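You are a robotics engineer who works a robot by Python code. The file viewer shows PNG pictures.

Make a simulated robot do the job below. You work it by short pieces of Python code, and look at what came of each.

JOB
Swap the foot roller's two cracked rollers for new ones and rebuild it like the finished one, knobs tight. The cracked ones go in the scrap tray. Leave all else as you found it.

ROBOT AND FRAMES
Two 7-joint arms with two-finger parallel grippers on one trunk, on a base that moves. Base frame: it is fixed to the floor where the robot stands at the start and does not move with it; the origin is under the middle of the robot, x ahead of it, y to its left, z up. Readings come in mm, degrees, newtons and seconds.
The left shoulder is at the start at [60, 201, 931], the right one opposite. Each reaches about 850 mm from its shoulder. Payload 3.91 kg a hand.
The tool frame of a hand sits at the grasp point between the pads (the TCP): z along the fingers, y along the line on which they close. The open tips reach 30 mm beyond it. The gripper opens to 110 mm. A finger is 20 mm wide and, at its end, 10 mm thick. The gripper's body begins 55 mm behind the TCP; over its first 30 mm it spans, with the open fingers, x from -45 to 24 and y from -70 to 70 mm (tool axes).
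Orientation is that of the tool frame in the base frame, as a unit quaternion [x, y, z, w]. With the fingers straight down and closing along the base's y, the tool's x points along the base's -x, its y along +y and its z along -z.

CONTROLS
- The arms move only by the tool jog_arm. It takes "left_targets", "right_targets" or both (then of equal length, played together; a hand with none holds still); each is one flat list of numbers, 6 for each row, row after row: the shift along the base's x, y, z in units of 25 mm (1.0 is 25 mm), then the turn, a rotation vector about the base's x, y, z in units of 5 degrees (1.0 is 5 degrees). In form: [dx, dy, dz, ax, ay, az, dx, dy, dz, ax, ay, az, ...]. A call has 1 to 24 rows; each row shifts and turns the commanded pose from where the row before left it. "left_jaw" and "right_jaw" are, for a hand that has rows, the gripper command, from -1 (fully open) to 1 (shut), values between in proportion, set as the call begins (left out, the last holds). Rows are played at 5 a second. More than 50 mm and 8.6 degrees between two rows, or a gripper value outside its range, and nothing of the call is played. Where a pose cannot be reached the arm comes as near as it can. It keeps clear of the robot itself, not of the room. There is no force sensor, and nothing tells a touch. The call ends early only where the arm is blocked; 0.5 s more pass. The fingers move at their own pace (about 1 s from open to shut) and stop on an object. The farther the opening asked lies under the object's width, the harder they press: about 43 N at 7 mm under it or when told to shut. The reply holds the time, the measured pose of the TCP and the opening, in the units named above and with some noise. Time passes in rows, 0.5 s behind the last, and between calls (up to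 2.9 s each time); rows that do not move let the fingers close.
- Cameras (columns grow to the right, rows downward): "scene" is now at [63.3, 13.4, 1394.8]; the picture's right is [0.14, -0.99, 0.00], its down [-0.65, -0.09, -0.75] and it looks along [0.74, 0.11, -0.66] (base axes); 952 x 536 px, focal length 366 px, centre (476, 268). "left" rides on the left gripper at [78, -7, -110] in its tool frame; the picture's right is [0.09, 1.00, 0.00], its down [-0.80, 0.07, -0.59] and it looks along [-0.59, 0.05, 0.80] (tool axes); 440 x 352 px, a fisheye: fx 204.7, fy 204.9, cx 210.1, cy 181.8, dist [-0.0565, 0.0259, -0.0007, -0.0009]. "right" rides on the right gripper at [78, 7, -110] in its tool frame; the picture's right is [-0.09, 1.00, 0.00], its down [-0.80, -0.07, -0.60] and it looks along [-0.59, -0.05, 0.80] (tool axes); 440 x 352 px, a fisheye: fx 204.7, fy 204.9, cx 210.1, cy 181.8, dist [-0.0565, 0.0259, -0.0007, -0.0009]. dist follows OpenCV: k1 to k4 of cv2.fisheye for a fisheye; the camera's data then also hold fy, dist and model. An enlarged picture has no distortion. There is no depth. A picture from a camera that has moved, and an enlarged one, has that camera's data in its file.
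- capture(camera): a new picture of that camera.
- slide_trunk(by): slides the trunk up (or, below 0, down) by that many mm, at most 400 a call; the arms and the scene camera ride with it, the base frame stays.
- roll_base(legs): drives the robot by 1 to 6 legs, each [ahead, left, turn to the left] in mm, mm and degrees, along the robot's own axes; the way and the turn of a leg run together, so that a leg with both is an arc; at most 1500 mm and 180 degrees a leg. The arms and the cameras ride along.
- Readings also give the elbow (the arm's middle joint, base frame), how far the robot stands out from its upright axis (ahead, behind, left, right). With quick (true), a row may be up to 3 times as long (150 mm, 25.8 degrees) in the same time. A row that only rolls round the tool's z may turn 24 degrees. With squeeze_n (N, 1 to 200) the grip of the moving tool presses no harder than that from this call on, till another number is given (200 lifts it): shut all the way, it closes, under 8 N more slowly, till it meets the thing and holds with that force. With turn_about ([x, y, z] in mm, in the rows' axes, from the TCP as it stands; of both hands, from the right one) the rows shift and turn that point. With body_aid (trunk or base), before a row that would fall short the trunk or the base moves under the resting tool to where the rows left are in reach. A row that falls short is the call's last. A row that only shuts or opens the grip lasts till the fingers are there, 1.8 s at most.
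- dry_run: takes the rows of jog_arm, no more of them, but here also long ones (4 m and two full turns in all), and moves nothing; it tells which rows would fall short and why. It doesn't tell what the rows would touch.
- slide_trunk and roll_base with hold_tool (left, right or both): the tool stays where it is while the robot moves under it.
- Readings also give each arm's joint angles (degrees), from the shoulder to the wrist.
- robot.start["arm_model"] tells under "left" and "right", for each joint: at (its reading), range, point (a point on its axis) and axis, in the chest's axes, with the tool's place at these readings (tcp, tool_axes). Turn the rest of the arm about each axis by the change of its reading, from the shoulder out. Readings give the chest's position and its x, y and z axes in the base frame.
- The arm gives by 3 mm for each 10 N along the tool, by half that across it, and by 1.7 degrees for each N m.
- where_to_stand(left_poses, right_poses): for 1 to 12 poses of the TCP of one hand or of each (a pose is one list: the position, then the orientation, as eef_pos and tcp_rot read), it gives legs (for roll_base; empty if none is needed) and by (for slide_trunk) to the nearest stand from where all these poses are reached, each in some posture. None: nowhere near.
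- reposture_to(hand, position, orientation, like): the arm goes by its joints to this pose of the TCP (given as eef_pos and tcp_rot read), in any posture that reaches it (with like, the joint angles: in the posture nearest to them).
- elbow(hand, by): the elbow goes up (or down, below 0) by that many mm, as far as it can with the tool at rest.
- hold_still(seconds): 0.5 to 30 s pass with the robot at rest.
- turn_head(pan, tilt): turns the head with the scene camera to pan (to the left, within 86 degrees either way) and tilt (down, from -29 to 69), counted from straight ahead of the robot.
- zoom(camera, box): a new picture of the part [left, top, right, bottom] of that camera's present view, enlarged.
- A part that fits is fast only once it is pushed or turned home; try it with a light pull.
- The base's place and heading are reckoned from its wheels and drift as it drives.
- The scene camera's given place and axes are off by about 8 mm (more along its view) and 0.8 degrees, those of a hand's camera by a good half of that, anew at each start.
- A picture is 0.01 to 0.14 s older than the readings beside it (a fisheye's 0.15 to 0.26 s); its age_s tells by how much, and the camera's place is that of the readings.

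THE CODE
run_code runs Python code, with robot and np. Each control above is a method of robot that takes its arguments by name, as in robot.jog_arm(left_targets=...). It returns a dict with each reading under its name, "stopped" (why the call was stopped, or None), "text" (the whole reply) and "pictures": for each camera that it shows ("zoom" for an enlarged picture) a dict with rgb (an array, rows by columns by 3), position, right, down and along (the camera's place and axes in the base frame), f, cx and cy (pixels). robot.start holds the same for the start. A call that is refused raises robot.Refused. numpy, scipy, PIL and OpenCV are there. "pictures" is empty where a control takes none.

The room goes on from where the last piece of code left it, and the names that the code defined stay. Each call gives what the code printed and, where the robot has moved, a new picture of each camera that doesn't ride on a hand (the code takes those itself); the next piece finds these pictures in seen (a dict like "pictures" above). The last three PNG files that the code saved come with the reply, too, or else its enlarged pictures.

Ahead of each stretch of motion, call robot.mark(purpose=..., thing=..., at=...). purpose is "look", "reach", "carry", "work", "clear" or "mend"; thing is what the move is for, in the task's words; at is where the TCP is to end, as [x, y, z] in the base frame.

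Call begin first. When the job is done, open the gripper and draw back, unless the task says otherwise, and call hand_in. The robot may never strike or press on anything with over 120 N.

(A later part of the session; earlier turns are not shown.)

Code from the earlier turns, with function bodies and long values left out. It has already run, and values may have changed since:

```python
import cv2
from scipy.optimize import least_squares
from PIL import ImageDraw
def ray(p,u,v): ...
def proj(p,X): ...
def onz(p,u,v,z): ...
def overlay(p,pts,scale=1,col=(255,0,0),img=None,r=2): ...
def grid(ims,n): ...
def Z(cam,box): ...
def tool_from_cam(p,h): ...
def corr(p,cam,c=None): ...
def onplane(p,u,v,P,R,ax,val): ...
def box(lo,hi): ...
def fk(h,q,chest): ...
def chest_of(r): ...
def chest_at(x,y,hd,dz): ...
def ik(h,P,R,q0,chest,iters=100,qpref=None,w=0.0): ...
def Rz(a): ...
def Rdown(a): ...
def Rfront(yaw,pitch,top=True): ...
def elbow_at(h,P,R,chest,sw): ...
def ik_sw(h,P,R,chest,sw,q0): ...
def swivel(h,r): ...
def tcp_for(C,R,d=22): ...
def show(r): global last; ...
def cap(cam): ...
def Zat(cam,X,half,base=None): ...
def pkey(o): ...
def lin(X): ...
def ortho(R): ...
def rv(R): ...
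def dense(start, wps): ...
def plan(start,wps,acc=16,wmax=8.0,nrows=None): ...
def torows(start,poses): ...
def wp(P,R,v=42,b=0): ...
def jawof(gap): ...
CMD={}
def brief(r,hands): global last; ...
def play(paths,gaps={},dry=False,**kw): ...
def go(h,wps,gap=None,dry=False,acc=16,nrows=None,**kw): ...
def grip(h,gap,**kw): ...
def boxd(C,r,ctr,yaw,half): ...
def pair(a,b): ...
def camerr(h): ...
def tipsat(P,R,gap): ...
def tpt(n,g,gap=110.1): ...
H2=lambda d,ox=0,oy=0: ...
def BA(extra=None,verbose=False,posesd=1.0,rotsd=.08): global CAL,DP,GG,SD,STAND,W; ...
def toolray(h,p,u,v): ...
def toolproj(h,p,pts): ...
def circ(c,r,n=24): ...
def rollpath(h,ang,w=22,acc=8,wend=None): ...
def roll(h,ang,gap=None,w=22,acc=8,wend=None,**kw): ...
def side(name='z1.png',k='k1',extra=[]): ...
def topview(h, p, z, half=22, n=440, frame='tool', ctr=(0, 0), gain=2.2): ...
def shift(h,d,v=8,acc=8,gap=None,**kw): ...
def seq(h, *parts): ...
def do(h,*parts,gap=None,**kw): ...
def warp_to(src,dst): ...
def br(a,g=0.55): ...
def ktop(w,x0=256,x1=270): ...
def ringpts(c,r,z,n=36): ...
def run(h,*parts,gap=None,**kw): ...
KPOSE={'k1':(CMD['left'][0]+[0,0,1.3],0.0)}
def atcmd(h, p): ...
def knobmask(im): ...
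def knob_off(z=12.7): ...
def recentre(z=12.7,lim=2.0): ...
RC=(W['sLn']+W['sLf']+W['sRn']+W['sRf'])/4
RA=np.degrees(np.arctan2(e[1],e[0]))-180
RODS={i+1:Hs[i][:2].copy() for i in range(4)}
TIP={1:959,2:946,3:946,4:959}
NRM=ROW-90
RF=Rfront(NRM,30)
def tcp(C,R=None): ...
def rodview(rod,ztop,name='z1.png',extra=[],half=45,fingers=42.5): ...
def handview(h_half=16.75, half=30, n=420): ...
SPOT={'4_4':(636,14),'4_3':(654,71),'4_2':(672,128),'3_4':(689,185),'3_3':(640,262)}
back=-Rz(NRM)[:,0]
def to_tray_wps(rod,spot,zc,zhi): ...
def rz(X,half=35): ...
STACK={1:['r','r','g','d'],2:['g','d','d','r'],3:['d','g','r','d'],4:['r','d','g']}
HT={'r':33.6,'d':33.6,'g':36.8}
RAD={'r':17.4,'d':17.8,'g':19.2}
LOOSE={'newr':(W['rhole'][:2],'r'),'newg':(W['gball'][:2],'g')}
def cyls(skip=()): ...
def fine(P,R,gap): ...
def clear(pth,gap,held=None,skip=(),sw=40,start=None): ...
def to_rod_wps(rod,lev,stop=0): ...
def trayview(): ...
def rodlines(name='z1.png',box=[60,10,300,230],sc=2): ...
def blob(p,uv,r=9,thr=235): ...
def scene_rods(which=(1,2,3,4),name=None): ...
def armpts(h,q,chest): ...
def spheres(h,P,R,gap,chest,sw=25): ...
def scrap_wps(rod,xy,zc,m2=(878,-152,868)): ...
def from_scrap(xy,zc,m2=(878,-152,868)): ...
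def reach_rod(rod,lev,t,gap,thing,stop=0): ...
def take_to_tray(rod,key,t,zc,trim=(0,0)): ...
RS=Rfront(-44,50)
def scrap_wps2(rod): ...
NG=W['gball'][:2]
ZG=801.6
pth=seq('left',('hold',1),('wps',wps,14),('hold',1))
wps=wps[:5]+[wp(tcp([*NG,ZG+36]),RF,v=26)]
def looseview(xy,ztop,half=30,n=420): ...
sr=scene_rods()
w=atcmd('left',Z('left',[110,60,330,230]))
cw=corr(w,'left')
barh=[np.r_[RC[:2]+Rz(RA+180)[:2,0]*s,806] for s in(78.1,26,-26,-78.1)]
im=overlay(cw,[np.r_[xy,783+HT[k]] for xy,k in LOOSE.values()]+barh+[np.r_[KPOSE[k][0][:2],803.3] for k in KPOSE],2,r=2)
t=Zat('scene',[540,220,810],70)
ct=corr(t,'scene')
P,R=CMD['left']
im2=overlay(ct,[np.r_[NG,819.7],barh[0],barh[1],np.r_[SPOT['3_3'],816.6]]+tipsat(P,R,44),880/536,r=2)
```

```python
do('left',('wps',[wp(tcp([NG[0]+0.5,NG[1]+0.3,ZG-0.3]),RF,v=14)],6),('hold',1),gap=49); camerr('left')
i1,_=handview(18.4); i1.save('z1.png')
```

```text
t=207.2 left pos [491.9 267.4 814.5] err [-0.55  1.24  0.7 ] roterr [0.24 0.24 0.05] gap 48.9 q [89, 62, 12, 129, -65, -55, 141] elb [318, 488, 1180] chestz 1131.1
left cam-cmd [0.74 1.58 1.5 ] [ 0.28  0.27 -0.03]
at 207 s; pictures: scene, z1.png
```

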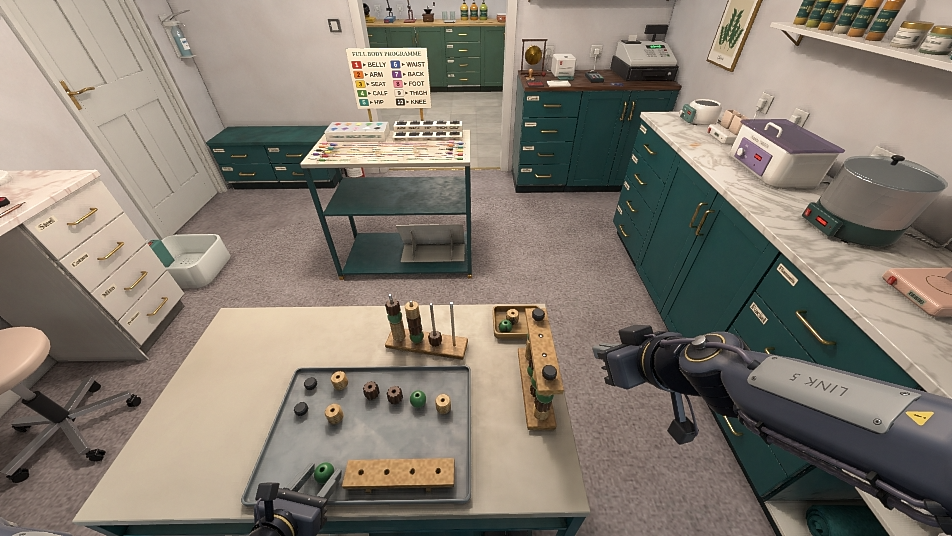

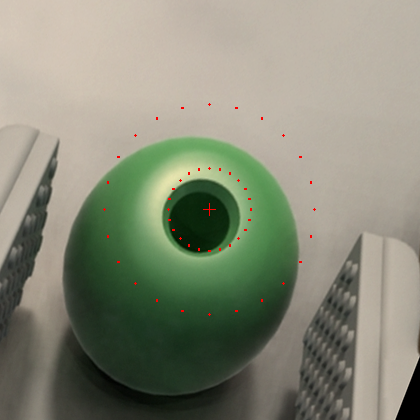

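```python
def ballfit(w,P,R):
    # ball centre (by its outline, radius 19.3) and hole axis, in the frame of the commanded pose
    a=w['rgb'].astype(float); m=((a[...,1]>a[...,0]*1.18+2)&(a[...,1]>a[...,2]*1.1)).astype(np.uint8)
    m=cv2.morphologyEx(m,cv2.MORPH_OPEN,np.ones((3,3),np.uint8)); cs,_=cv2.findContours(m,cv2.RETR_EXTERNAL,cv2.CHAIN_APPROX_NONE)
    cw=corr(w,'left'); u0=proj(cw,P+22*R[:,2])[0]; c=max(cs,key=lambda c:cv2.contourArea(c)*(cv2.pointPolygonTest(c,(float(u0[0]),float(u0[1])),True)>-20))[:,0,:]+0.5
    D=np.array([ray(cw,u,v)[1] for u,v in c[::3]]); o=cw['position']
    s=least_squares(lambda X:(np.arccos(np.clip(D@((X-o)/np.linalg.norm(X-o)),-1,1))-np.arcsin(19.3/np.linalg.norm(X-o)))*150,P+22*R[:,2],loss='cauchy',f_scale=0.15)
    return s.x,np.median(np.abs(s.fun))
def ballstate(holepx=None):
    im,w=handview(18.4); P,R=CMD['left']; X,e=ballfit(w,P,R); C=P+22*R[:,2]-[0,0,1.5]
    print('ball centre off (fwd,left,up)',(X-C)@Rz(NRM),'fit',round(e,2)); 
    d=ImageDraw.Draw(im); cw=corr(w,'left')
    for Q in circ(X+[0,0,18.4],5.75,30):
        o=cw['position']; q=o+(Q-o)*(C[2]+18.4-o[2])/(Q[2]-o[2]); x,y=209.5-(q[1]-C[1])*7,209.5-(q[0]-C[0])*7; d.ellipse([x-1,y-1,x+1,y+1],fill=(255,255,0))
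    return im,X-C
i0,_=ballstate()
do('left',('wps',[wp(CMD['left'][0]+Rz(NRM)@[0,0.6,-2],RF,v=4)]),('hold',1))
i1,off=ballstate()
grid([i0,i1],2).save('z1.png')
```

```text
ball centre off (fwd,left,up) [ 2.84  0.41 -5.2 ] fit 0.28
t=207.7 left pos [493.9 269.2 813.8] err [1.27 2.46 2.  ] roterr [0.24 0.24 0.05] gap 48.9 q [89, 62, 12, 129, -65, -54, 141] elb [314, 490, 1182] chestz 1131.1
ball centre off (fwd,left,up) [ 3.89 -0.58 -5.21] fit 0.2
at 208 s; pictures: scene, z1.png
```

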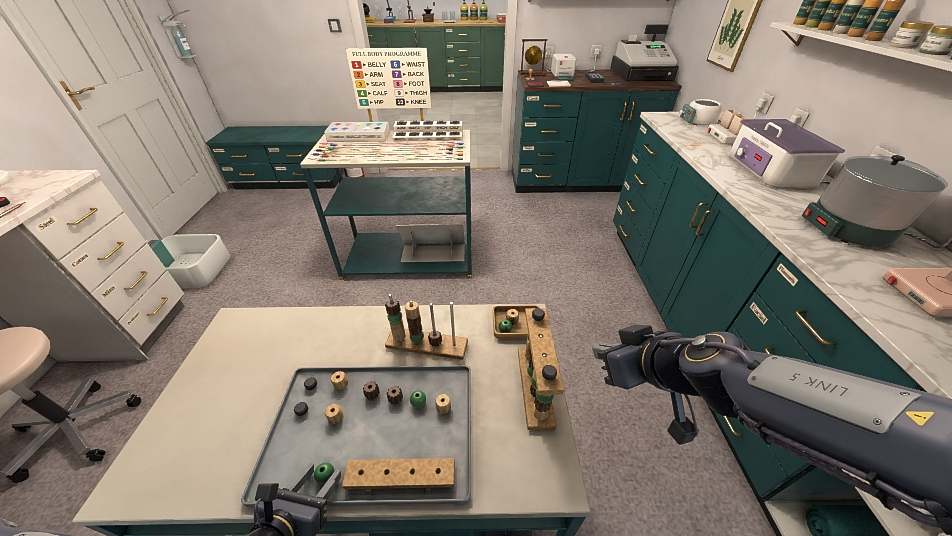

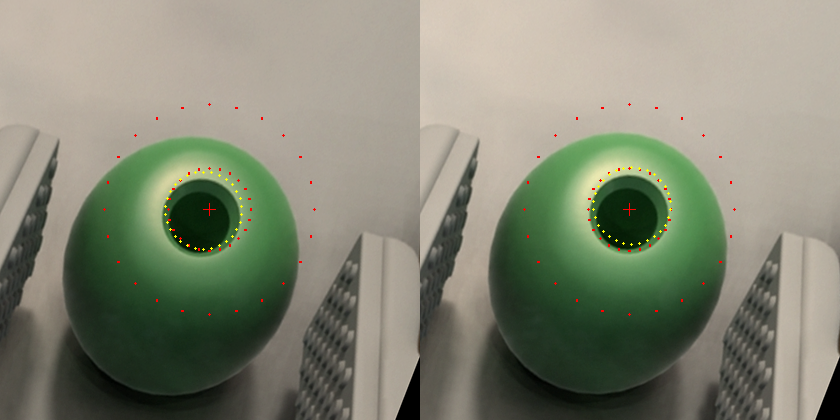

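```python
HT={'r':34.2,'d':34.2,'g':34.2}; ZL={3:[811.5,845.7,879.9,914.1],4:[811.5,845.7,879.9,914.1]}
do('left',('shift',Rz(NRM)@[1.2,-0.5,0],4),('hold',2),gap=0,squeeze_n=20)
if last['left_finger_gap']>38: do('left',('hold',1))
camerr('left'); i2,off=ballstate()
grid([i1,i2],2).save('z1.png')
```

```text
t=208.8 left pos [493.6 266.6 812.5] err [-0.03  0.7   0.7 ] roterr [ 0.13  0.16 -0.  ] gap 38.0 q [89, 62, 12, 129, -65, -55, 141] elb [314, 490, 1177] chestz 1131.1
left cam-cmd [1.36 0.23 0.2 ] [0.19 0.19 0.05]
ball centre off (fwd,left,up) [ 0.62 -0.73 -1.21] fit 0.22
at 209 s; pictures: scene, z1.png
```

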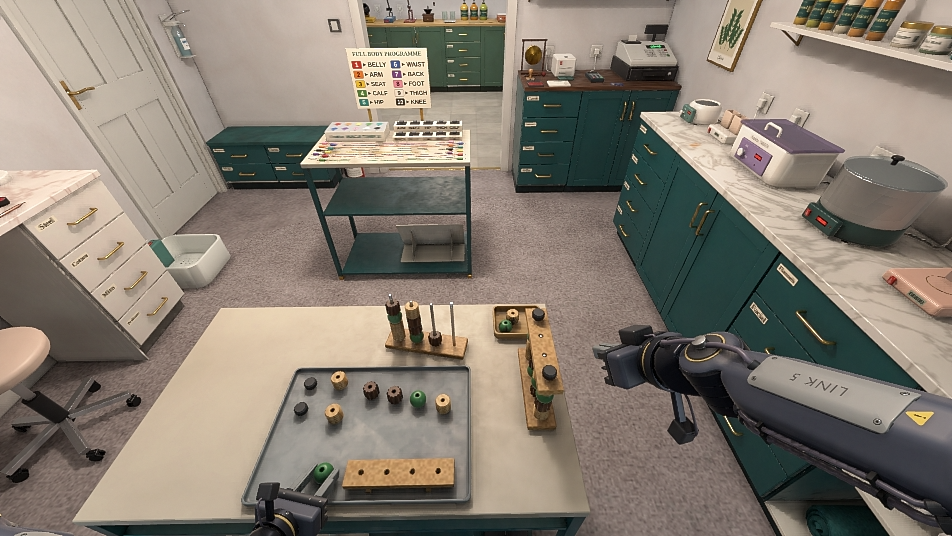

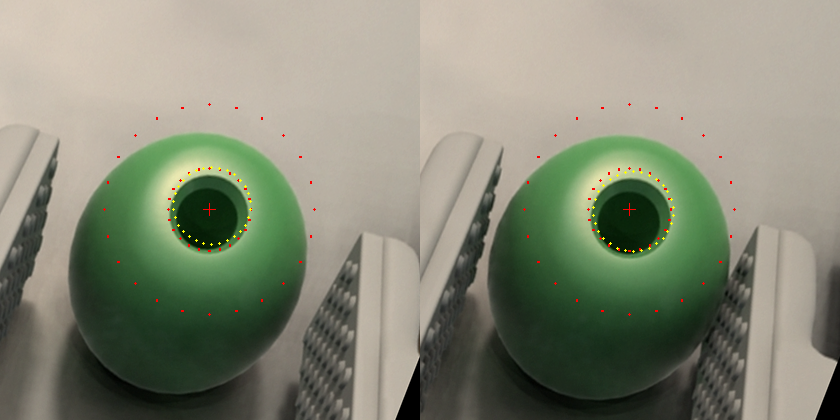

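```python
RODS.update(sr); LOOSE.pop('newg'); 
def hover_wps(rod,up=48):
    P,R=CMD['left']; C=np.r_[RODS[rod],TIP[rod]+up]
    return [wp(P+[0,0,55],R,v=24,b=28),wp(tcp(C+back*70+[0,0,2]),RF,b=45,v=44),wp(tcp(C+back*8),RF,v=30),wp(tcp(C),RF,v=5)]
def aim(rod,t,name='z1.png'):
    P,R=CMD['left']; C=P+22*R[:,2]-[0,0,1.5]
    w=atcmd('left',Z('left',[165,110,255,215])); cw=corr(w,'left'); ims=[]
    for z,r_ in((C[2]+17.1,5.75),(TIP[rod],2.8)):
        im=topview('left',w,z,half=15,n=420,frame='world',ctr=C[:2],gain=1.2 if t=='r' else 1.7); d=ImageDraw.Draw(im)
        for a in np.linspace(0,2*np.pi,24,endpoint=False): x,y=209.5+r_*14*np.cos(a),209.5+r_*14*np.sin(a); d.ellipse([x-1,y-1,x+1,y+1],fill=(255,0,0))
        ims.append(im)
    grid(ims+[overlay(Zat('right',np.r_[RODS[rod],TIP[rod]+25],18),[],420/440)],3).save(name); return w
robot.mark(purpose='carry',thing='new green roller onto the third rod',at=tcp([*RODS[3],845.7]).round().tolist())
wps=hover_wps(3); pth=seq('left',('hold',1),('wps',wps,12),('hold',1)); print(len(pth),clear(pth,37,held=True,skip=('floor',)))
run('left',('hold',1),('wps',wps,12),('hold',1)); camerr('left')
w1=aim(3,'g'); print(scene_rods((1,4)))
```

```text
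18 [('bar', 13.6), ('rod3', 31.1), ('rod4', 32.2), ('rod2', 43.0), ('2_4@rod', 50.8), ('rod1', 76.1)]
rows 18 dry: every row is in reach
t=212.6 left pos [ 801.7   30.2 1007.3] err [ 0.22 -1.78  0.8 ] roterr [-0.1  -0.06 -0.11] gap 37.3 q [23, 47, 27, 102, 25, -32, 120] elb [487, 274, 1312] chestz 1129.8
left cam-cmd [ 0.46 -0.51  0.16] [ 0.03 -0.02  0.04]
{1: array([847.86, 126.31]), 4: array([804.61, -23.43])}
at 213 s; pictures: scene, z1.png
```

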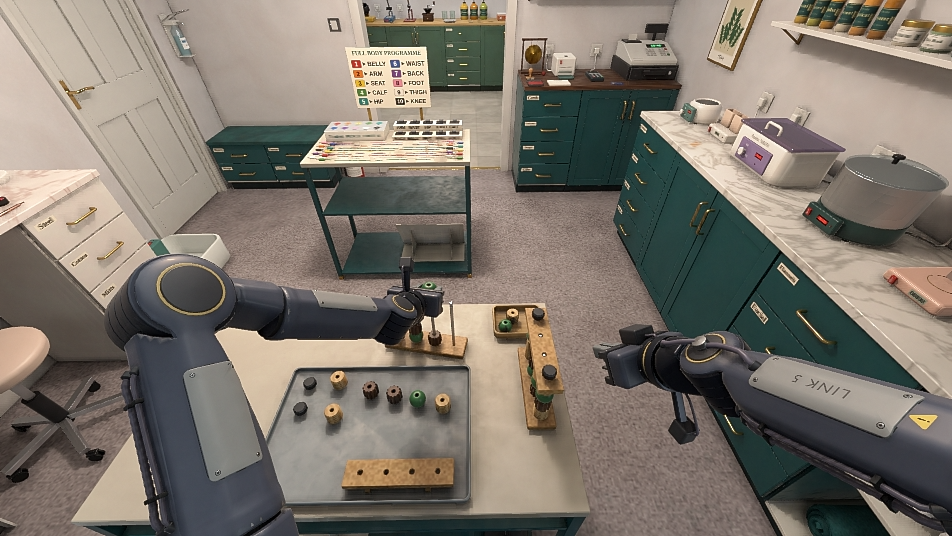

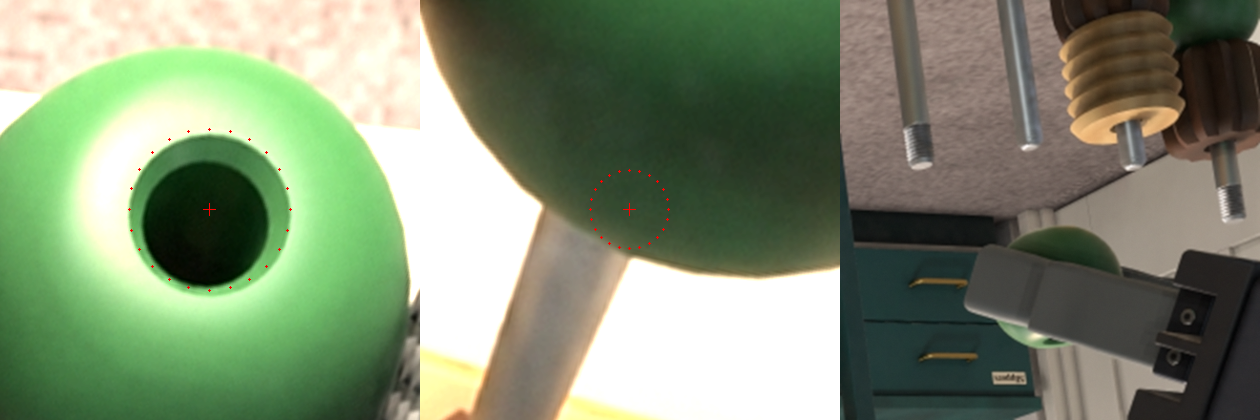

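```python
def settle(s=0.5):
    r=robot.hold_still(seconds=s); brief(r,['left'])
settle(); camerr('left')
w1=aim(3,'g')
ww=atcmd('left',Z('left',[70,110,330,230])); overlay(corr(ww,'left'),[np.r_[RODS[k],TIP[k]] for k in RODS],2.5,r=1).crop((0,300,1100,800)).save('z2.png')
```

```text
t=213.1 left pos [ 801.5   30.5 1007.3] err [ 0.02 -1.48  0.8 ] roterr [-0.01 -0.08 -0.06] gap 37.3 q [23, 47, 27, 102, 25, -32, 120] elb [487, 274, 1312] chestz 1129.8
left cam-cmd [ 0.2  -0.26  0.16] [ 0.04 -0.03  0.08]
at 213 s; pictures: scene, z1.png, z2.png
```

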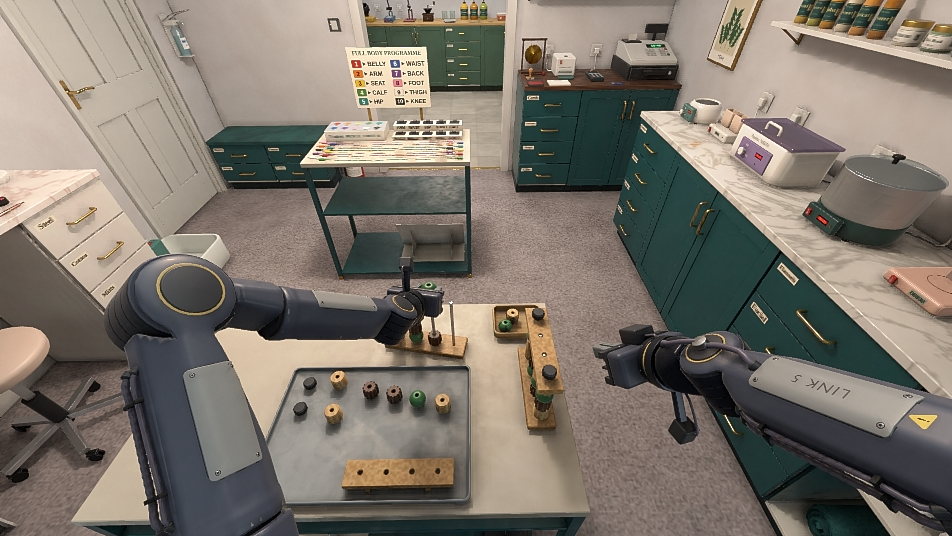

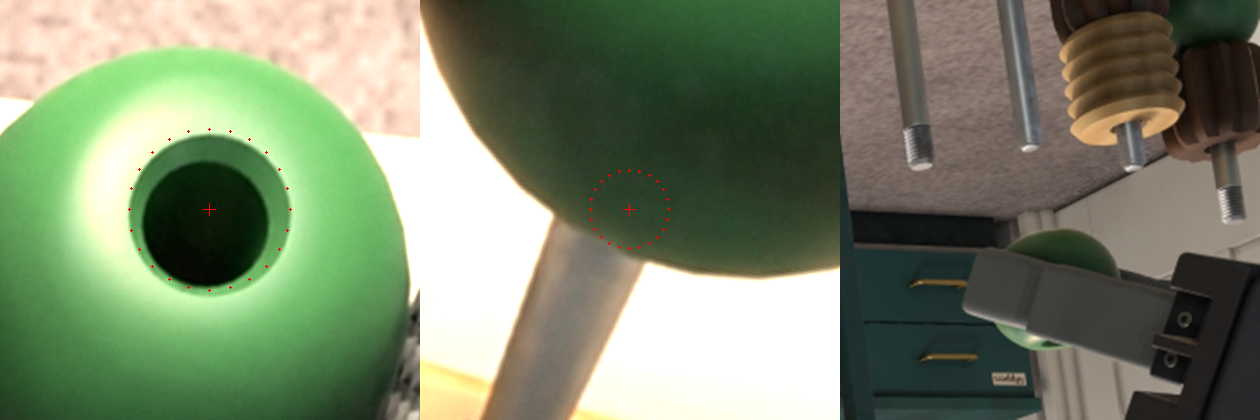

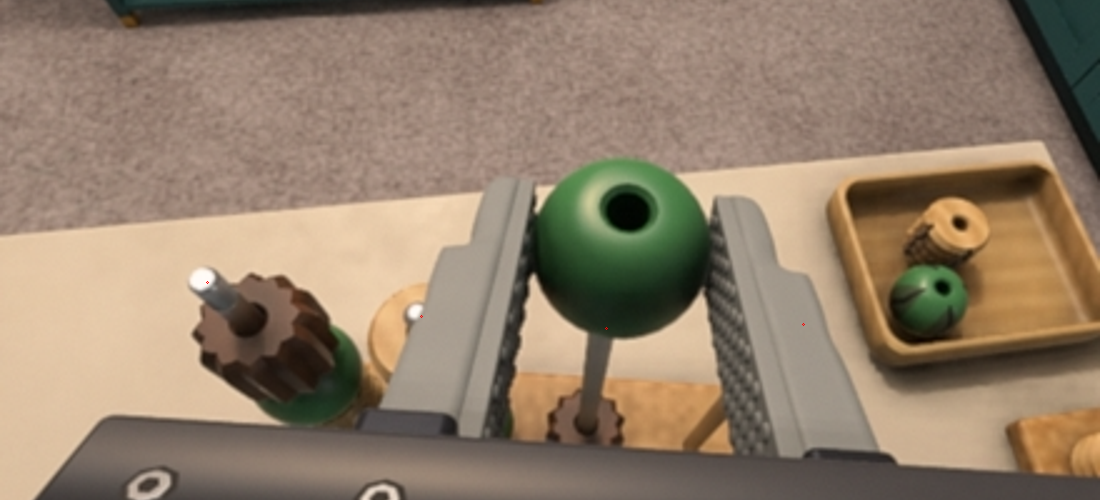

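```python
def thread(rod,trim,depth=8):
    P,R=CMD['left']; C=P+22*R[:,2]-[0,0,1.5]+Rz(NRM)@[trim[0],trim[1],0]
    do('left',('wps',[wp(tcp([C[0],C[1],TIP[rod]+25]),RF,v=14),wp(tcp([C[0],C[1],TIP[rod]+17-depth]),RF,v=5)],8),('hold',1)); camerr('left')
thread(3,(0.8,0.7),9)
i1,w=handview(17.1)
grid([i1,overlay(Zat('right',np.r_[RODS[3],950],18),[],420/440)],2).save('z1.png')
```

```text
t=214.8 left pos [802.   31.9 965.7] err [-0.45 -0.52 -0.8 ] roterr [-0.01 -0.08 -0.06] gap 37.3 q [26, 53, 28, 101, 19, -35, 122] elb [513, 282, 1279] chestz 1129.8
left cam-cmd [-0.36 -0.96 -1.58] [-0.03  0.05  0.06]
at 215 s; pictures: scene, z1.png
```

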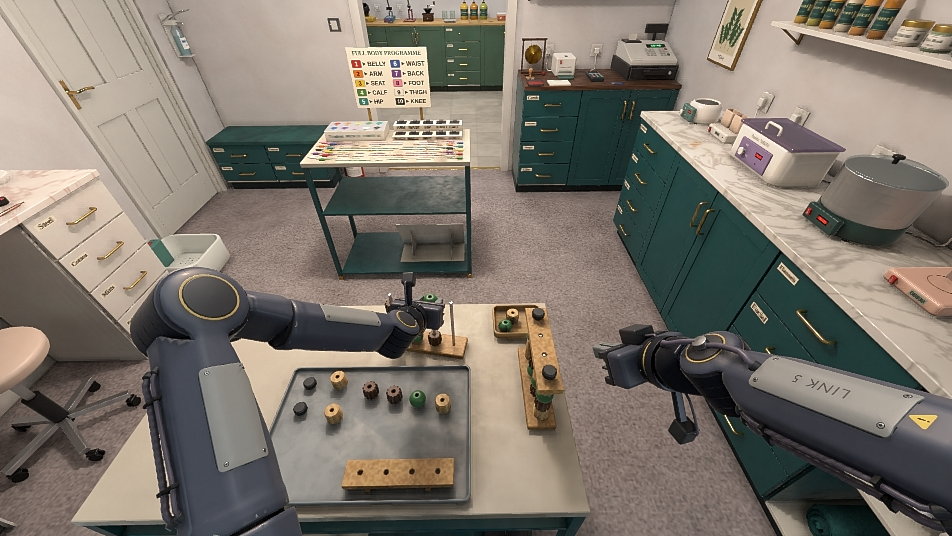

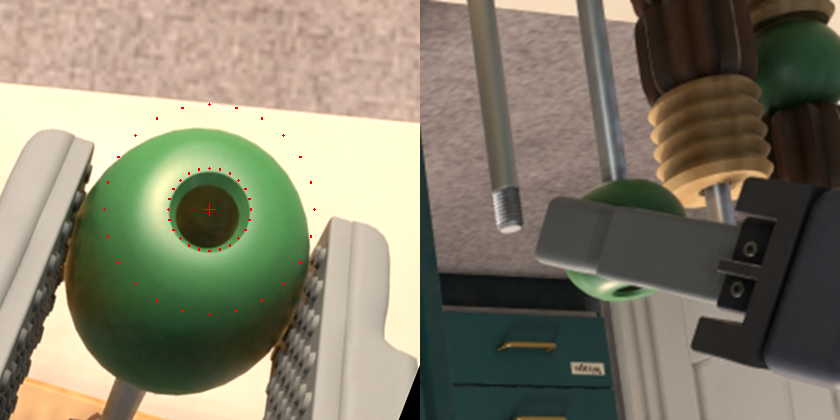

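```python
def seat(rod,lev,dz=2.0):
    P,R=CMD['left']; C=P+22*R[:,2]-[0,0,1.5]; z=ZL[rod][lev-1]+dz
    wps=[wp(tcp([C[0],C[1],max(C[2]-22,z+9)]),RF,v=11),wp(tcp([C[0],C[1],z+8]),RF,v=20),wp(tcp([C[0],C[1],z]),RF,v=6)]
    do('left',('wps',wps,8),('hold',1)); camerr('left')
    i1,w=handview(17.1); return [i1,overlay(Zat('right',np.r_[RODS[rod],z],22),[],420/440)]
ims=seat(3,2,2.2); print(scene_rods((1,4))); grid(ims,2).save('z1.png')
```

```text
t=216.9 left pos [803.   33.  861.8] err [0.55 0.58 1.4 ] roterr [0.1  0.06 0.26] gap 37.2 q [31, 69, 28, 94, 4, -40, 126] elb [541, 287, 1185] chestz 1130.3
left cam-cmd [ 0.14 -0.05  2.06] [0.02 0.1  0.06]
{1: array([849.9 , 125.87]), 4: array([804.22, -23.25])}
at 217 s; pictures: scene, z1.png
```

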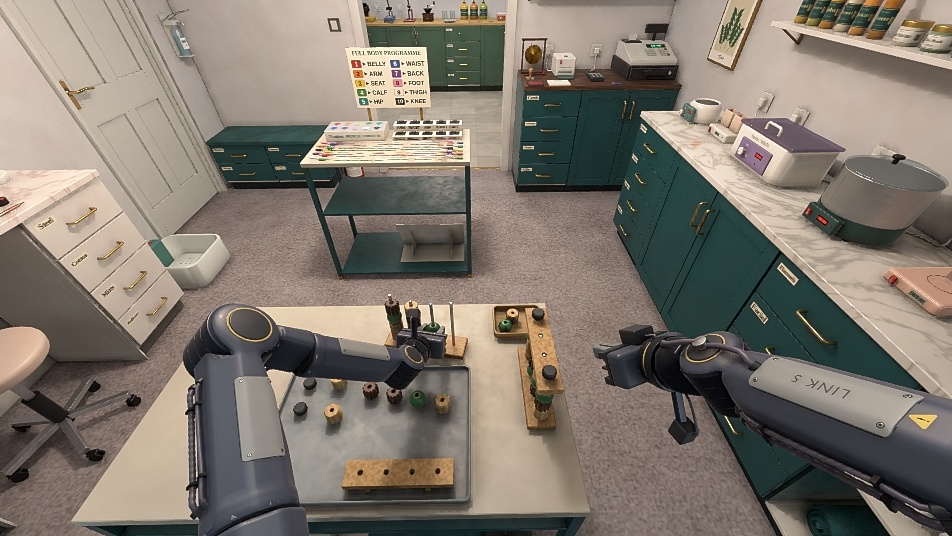

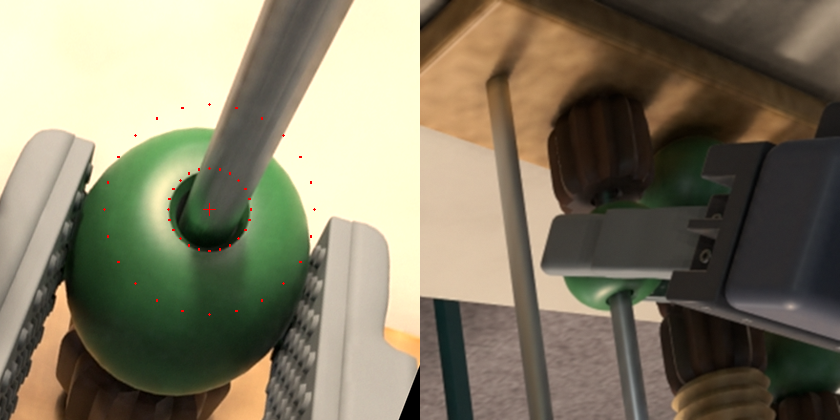

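```python
STACK[3].append('g')
def fetch(key,t,thing,gap=43.5,zc=800.2,xy=None):
    P,R=CMD['left']; xy=LOOSE[key][0] if xy is None else xy
    Pb=P-RF[:,2]*58; zt_=max(zc+62,0)
    wps=[wp(P-RF[:,2]*30,RF,v=16),wp(Pb,RF,v=30,b=20),wp(tcp([*xy,zt_]),RF,b=30,v=42),wp(tcp([*xy,zc+22]),RF,v=26),wp(tcp([*xy,zc]),RF,v=9)]
    pth=seq('left',('hold',1),('wps',wps,10),('hold',1)); c=clear(pth,gap); print(len(pth),c); assert c[0][1]>0.5
    robot.mark(purpose='reach',thing=thing,at=tcp([*xy,zc]).round().tolist())
    run('left',('hold',1),('wps',wps,10),('hold',1),gap=gap); camerr('left')
    i1,w=handview(17.1); return [i1,overlay(Zat('scene',[815,10,880],60),[]).crop((240,60,660,480))]
grid(fetch('3_3','r','ribbed roller for the third rod'),2).save('z1.png')
```

```text
18 [('2_2@rod', 1.6), ('3_2@rod', 1.9), ('2_3@rod', 2.2), ('3_3', 4.3), ('floor', 6.8), ('2_1@rod', 9.1)]
rows 18 dry: every row is in reach
t=221.1 left pos [622.4 268.7 813.2] err [0.6  1.06 0.5 ] roterr [0.   0.08 0.2 ] gap 43.7 q [80, 63, 27, 115, -50, -39, 143] elb [362, 474, 1176] chestz 1132.5
left cam-cmd [ 1.96  1.15 -0.16] [-0.12  0.07  0.09]
at 221 s; pictures: scene, z1.png
```

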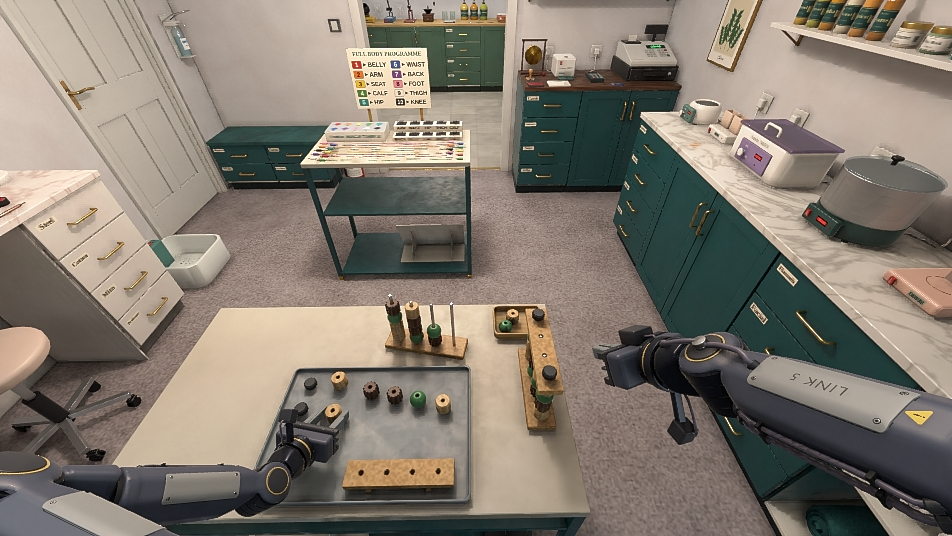

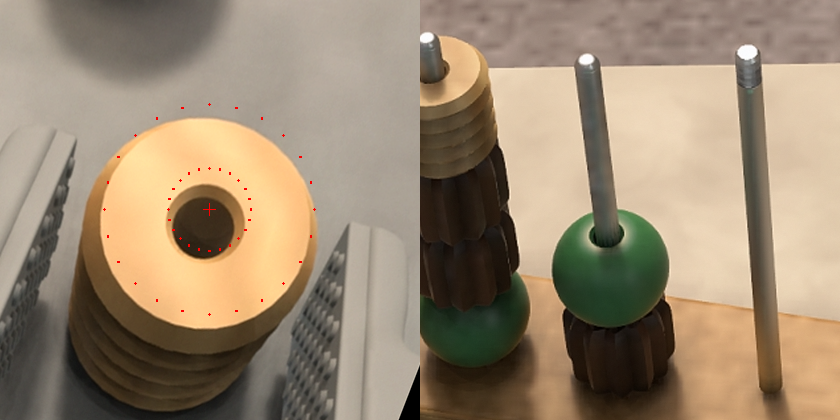

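```python
def lift_hover(key,t,rod,lev,thing,trim=(0,0,0),aimoff=(0.5,0.5)):
    if np.linalg.norm(trim)>0: do('left',('shift',Rz(NRM)@np.array(trim,float),4),('hold',2),gap=0,squeeze_n=20)
    else: do('left',('hold',1),gap=0,squeeze_n=20)
    for i in range(3):
        if last['left_finger_gap']>2*RAD[t]+0.3: do('left',('hold',1))
    assert last['left_finger_gap']>2*RAD[t]-3
    LOOSE.pop(key)
    P,R=CMD['left']; C=np.r_[RODS[rod],TIP[rod]+50]+Rz(NRM)@[aimoff[0],aimoff[1],0]
    wps=[wp(P+[0,0,55],R,v=24,b=28),wp(tcp(C+back*62+[0,0,2]),RF,b=40,v=42),wp(tcp(C+back*8),RF,v=26),wp(tcp(C),RF,v=5)]
    pth=seq('left',('wps',wps,11),('hold',2)); c=clear(pth,2*RAD[t],held=True,skip=('floor',)); print(len(pth),c); assert c[0][1]>4
    robot.mark(purpose='carry',thing=thing,at=tcp([*RODS[rod],ZL[rod][lev-1]]).round().tolist())
    run('left',('wps',wps,11),('hold',2)); camerr('left')
    w=aim(rod,t)
    ww=atcmd('left',Z('left',[70,110,330,230])); cw=corr(ww,'left')
    for k in RODS:
        uv=proj(cw,np.r_[RODS[k],TIP[k]])[0]
        if 8<uv[0]<432 and abs(k-rod)==2:
            b=blob(ww,uv,7,thr=225); print('rod',k,'seen minus model (fwd,left)',((onz(cw,*b,TIP[k])-np.r_[RODS[k],TIP[k]])@Rz(NRM))[:2])
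    print('hand offset from model',aimoff)
lift_hover('3_3','r',3,3,'ribbed roller onto the third rod')
```

```text
t=222.6 left pos [621.1 268.2 814.3] err [-0.7   0.56  1.6 ] roterr [-0.1  -0.06 -0.11] gap 33.5 q [79, 62, 26, 116, -50, -40, 144] elb [366, 472, 1177] chestz 1129.8
17 [('bar', 30.4), ('rod3', 33.1), ('rod4', 34.7), ('k1', 44.0), ('rod2', 45.0), ('3_4', 48.3)]
rows 17 dry: every row is in reach
t=226.1 left pos [ 801.6   31.6 1008.5] err [-0.5  -0.71  0.  ] roterr [-0.08  0.19  0.14] gap 33.5 q [22, 46, 25, 102, 25, -31, 121] elb [488, 269, 1315] chestz 1130.0
left cam-cmd [ 1.23 -0.27 -0.39] [-0.01  0.16  0.  ]
rod 1 seen minus model (fwd,left) [-0.1   1.66]
hand offset from model (0.5, 0.5)
at 226 s; pictures: scene, z1.png
```

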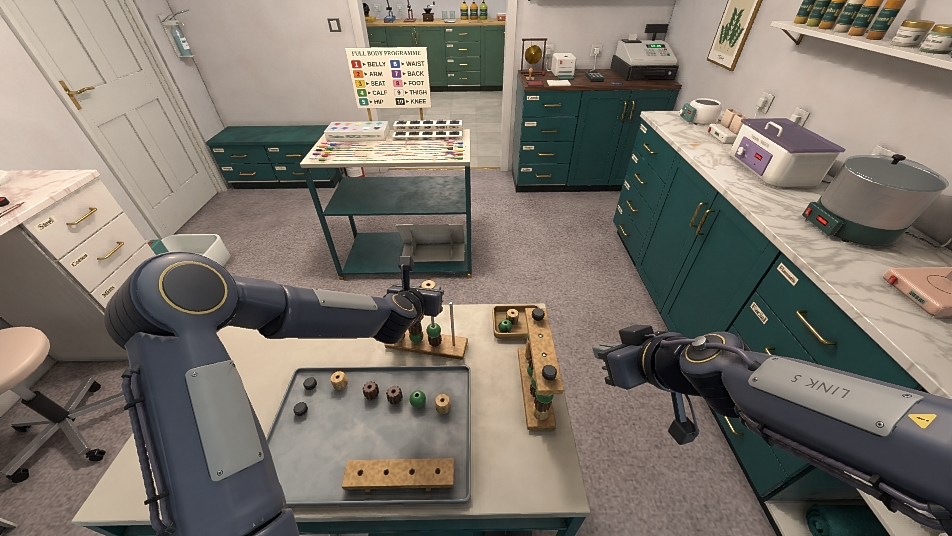

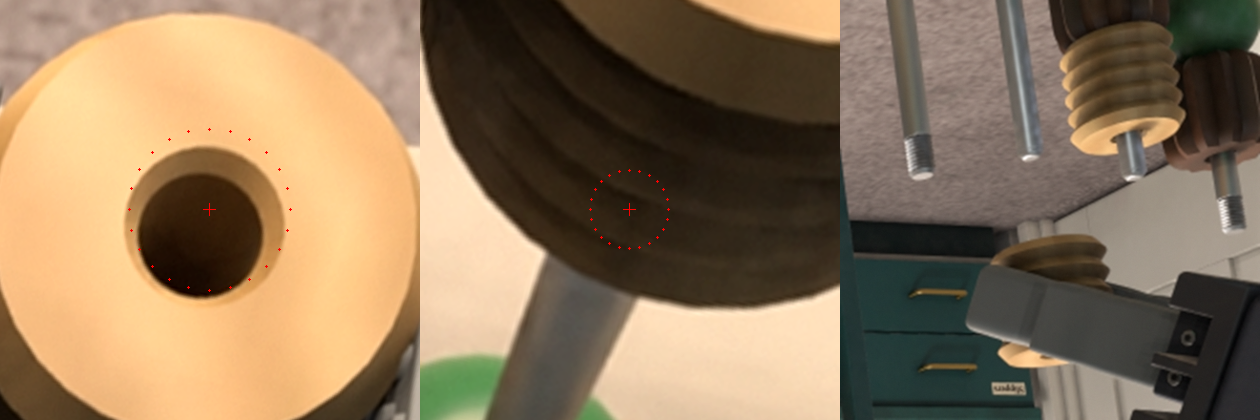

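```python
def zerr():
    P,_=tool_from_cam(cap('left'),'left'); return ((P[2]+last['left_eef_pos'][2])/2-CMD['left'][0][2])
def thread_seat(rod,lev,t,trim,dz=1.5):
    P,R=CMD['left']; C=P+22*R[:,2]-[0,0,1.5]+Rz(NRM)@[trim[0],trim[1],0]
    _,w0=handview(17.1)
    do('left',('wps',[wp(tcp([C[0],C[1],TIP[rod]+25]),RF,v=14),wp(tcp([C[0],C[1],TIP[rod]+17-9]),RF,v=5.5)],8),('hold',1))
    e=zerr(); i1,w=handview(17.1)
    a=w0['rgb'][130:250,170:270].astype(np.float32).mean(2); b=w['rgb'][110:270,150:290].astype(np.float32).mean(2)
    M=cv2.matchTemplate(b,a,cv2.TM_CCOEFF_NORMED); y,x=np.unravel_index(M.argmax(),M.shape); print('z err',round(e,1),'slip px',x-20,y-20,round(float(M.max()),2))
    if e>3.0 or np.hypot(x-20,y-20)>6:
        grid([i1,overlay(Zat('right',np.r_[RODS[rod],TIP[rod]],18),[],420/440)],2).save('z1.png'); raise RuntimeError('not threaded?')
    ims=seat(rod,lev,dz); STACK[rod].append(t); print(scene_rods((1,4) if rod==3 else (1,))); grid([i1]+ims,3).save('z1.png')
thread_seat(3,3,'r',(0.3,0.3),2.2)
```

```text
t=227.8 left pos [801.7  32.9 966.7] err [-0.78  0.39  0.2 ] roterr [-0.02  0.18  0.04] gap 33.5 q [25, 53, 26, 101, 18, -34, 124] elb [506, 275, 1283] chestz 1130.6
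z err 0.5 slip px 0 -1 0.93
t=229.5 left pos [803.   32.3 895.4] err [ 0.52 -0.21  0.8 ] roterr [-0.12  0.2  -0.02] gap 33.5 q [29, 64, 27, 97, 8, -39, 126] elb [534, 280, 1219] chestz 1130.6
left cam-cmd [ 1.54  0.26 -0.66] [-0.06  0.16 -0.06]
{1: array([849.99, 125.81]), 4: array([804.34, -23.32])}
at 230 s; pictures: scene, z1.png
```

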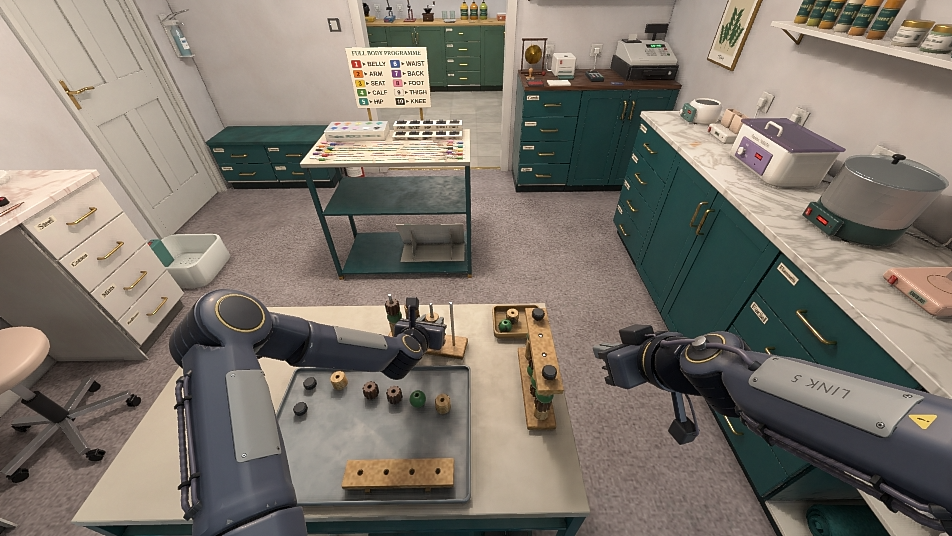

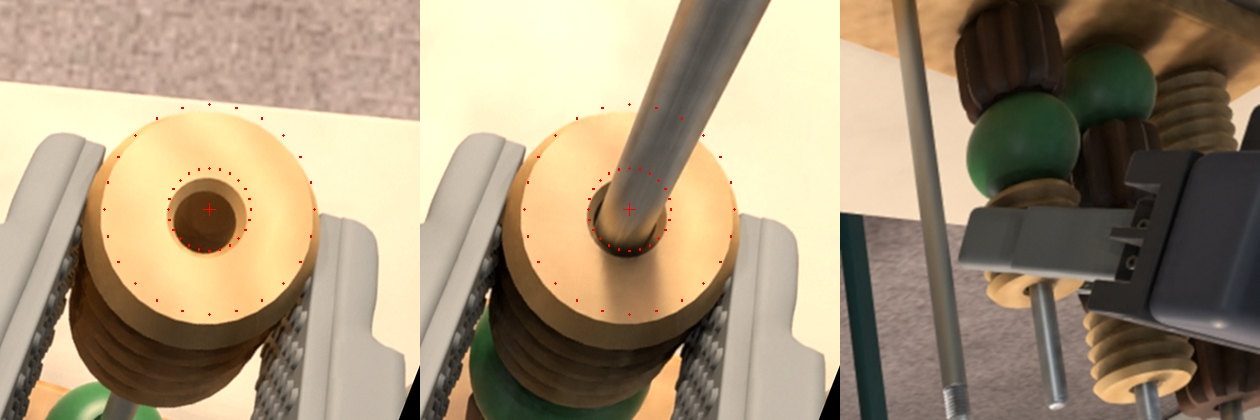

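```python
grid(fetch('3_4','d','dark roller for the third rod',gap=43),2).save('z1.png')
```

```text
16 [('2_3@rod', 1.7), ('2_4@rod', 2.7), ('3_3@rod', 3.3), ('3_4', 3.7), ('floor', 6.8), ('3_2@rod', 9.4)]
rows 16 dry: every row is in reach
t=233.5 left pos [671.  192.1 811.9] err [ 0.2   1.46 -0.8 ] roterr [-0.16  0.2  -0.17] gap 42.6 q [62, 66, 24, 114, -31, -46, 137] elb [443, 421, 1169] chestz 1130.1
left cam-cmd [-0.24  1.18  0.14] [-0.1   0.28 -0.04]
at 233 s; pictures: scene, z1.png
```

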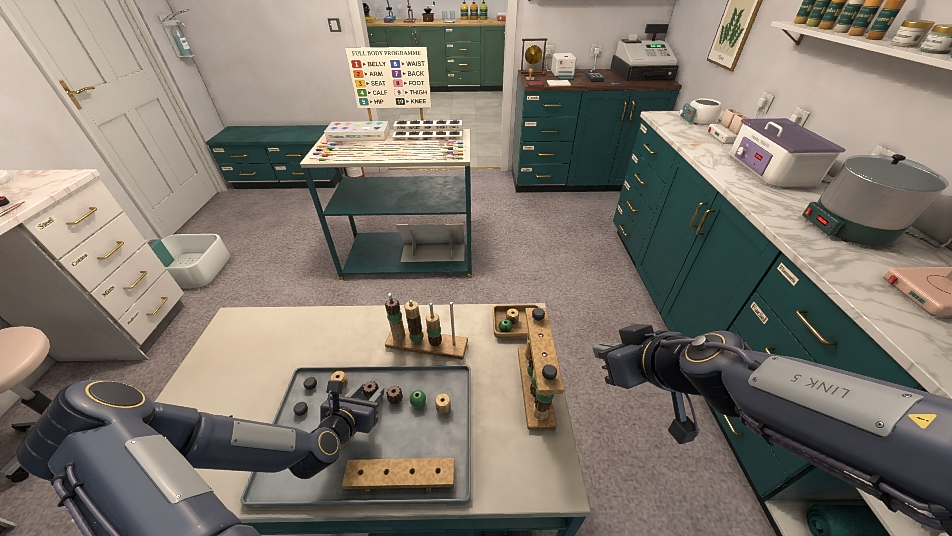

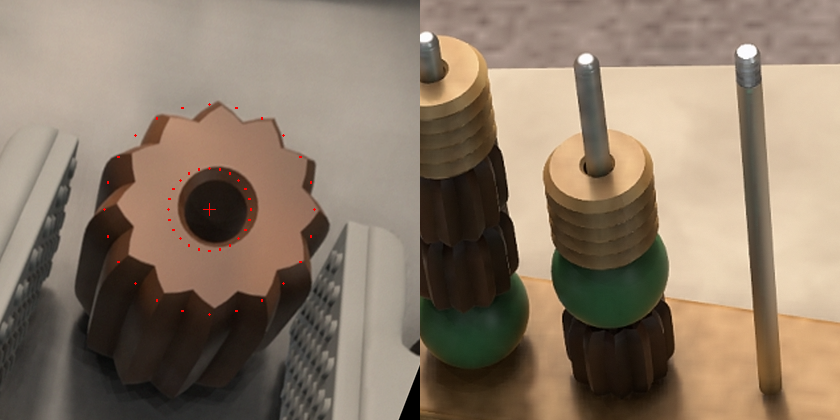

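```python
lift_hover('3_4','d',3,4,'dark roller onto the third rod',aimoff=(0.2,0.7))
```

```text
t=234.8 left pos [670.7 191.8 813.4] err [-0.1   1.16  0.7 ] roterr [-0.19  0.11  0.09] gap 35.2 q [62, 66, 24, 114, -31, -46, 137] elb [445, 421, 1167] chestz 1130.1
16 [('4_2', 13.9), ('rod3', 33.0), ('rod4', 34.6), ('bar', 39.5), ('newr', 42.4), ('rod2', 44.7)]
rows 16 dry: every row is in reach
t=238.1 left pos [ 800.5   33.  1007.1] err [-1.38  0.41 -1.4 ] roterr [-0.14  0.1  -0.01] gap 35.4 q [22, 46, 25, 102, 24, -31, 123] elb [490, 272, 1319] chestz 1131.7
left cam-cmd [-0.34  1.02 -2.  ] [-0.05  0.2  -0.04]
rod 1 seen minus model (fwd,left) [2.13 1.72]
hand offset from model (0.2, 0.7)
at 238 s; pictures: scene, z1.png
```

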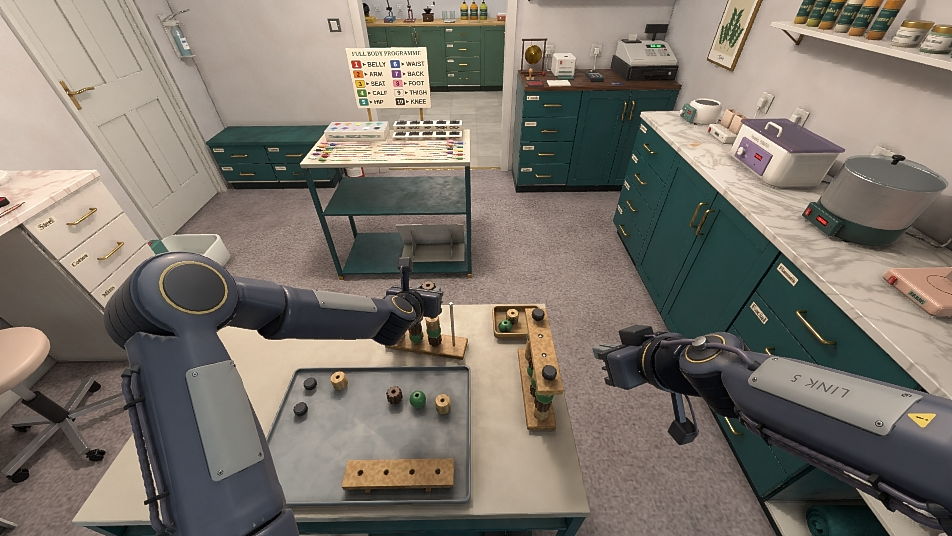

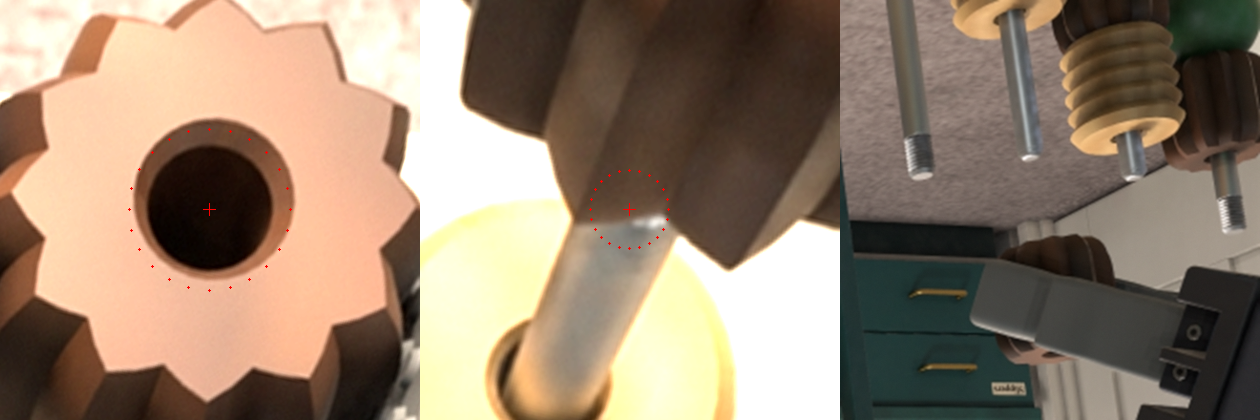

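```python
thread_seat(3,4,'d',(0.6,-0.3),1.3)
```

```text
t=239.8 left pos [802.3  32.1 967.4] err [-0.06 -0.03  0.9 ] roterr [-0.21  0.31 -0.08] gap 35.4 q [25, 53, 26, 100, 18, -34, 124] elb [511, 276, 1285] chestz 1131.7
z err 0.2 slip px 0 0 0.94
t=241.2 left pos [801.7  33.6 928.5] err [-0.66  1.47  0.6 ] roterr [-0.24  0.11 -0.06] gap 35.4 q [27, 59, 27, 99, 12, -37, 126] elb [518, 280, 1254] chestz 1131.7
left cam-cmd [0.94 0.54 0.93] [-0.16  0.09  0.05]
{1: array([850.02, 125.78]), 4: array([804.36, -23.31])}
at 241 s; pictures: scene, z1.png
```

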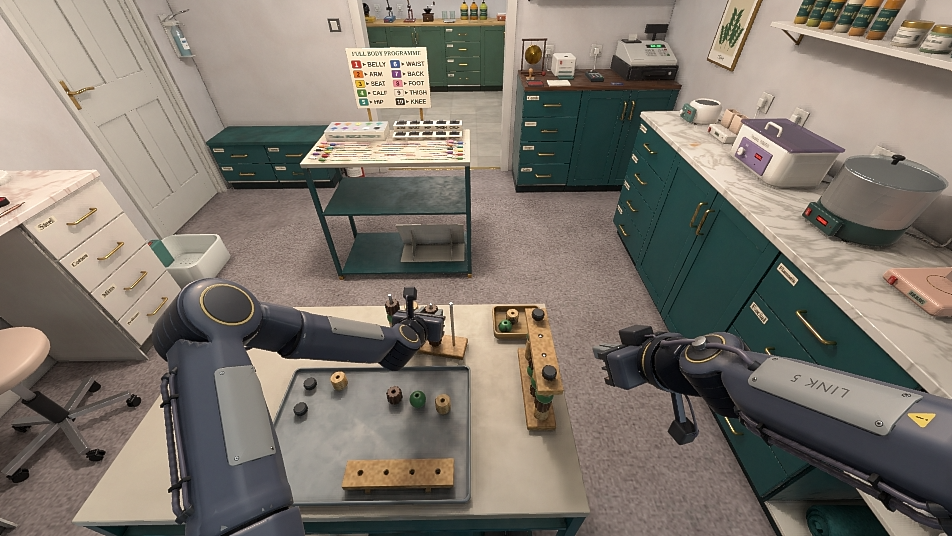

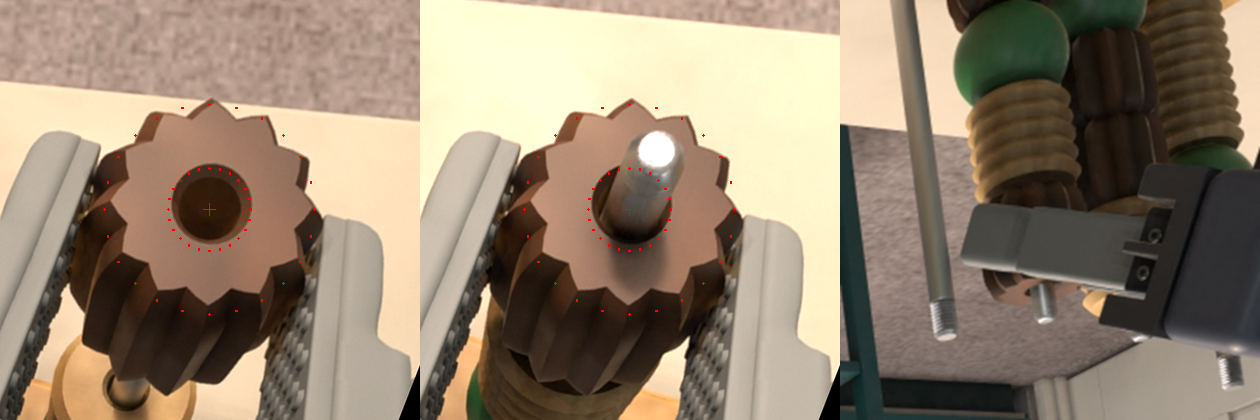

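```python
grid(fetch('newr','r','new ribbed roller',gap=43),2).save('z1.png')
```

```text
17 [('2_4@rod', 2.5), ('3_4@rod', 3.3), ('newr', 4.1), ('floor', 6.8), ('2_3@rod', 8.8), ('3_3@rod', 9.5)]
rows 17 dry: every row is in reach
t=245.2 left pos [705.5 273.  812.2] err [-0.64  1.6  -0.5 ] roterr [-0.24  0.11 -0.06] gap 43.3 q [76, 67, 36, 102, -44, -27, 142] elb [382, 461, 1150] chestz 1130.8
left cam-cmd [-0.89  1.24 -0.8 ] [-0.3   0.2   0.01]
at 245 s; pictures: scene, z1.png
```

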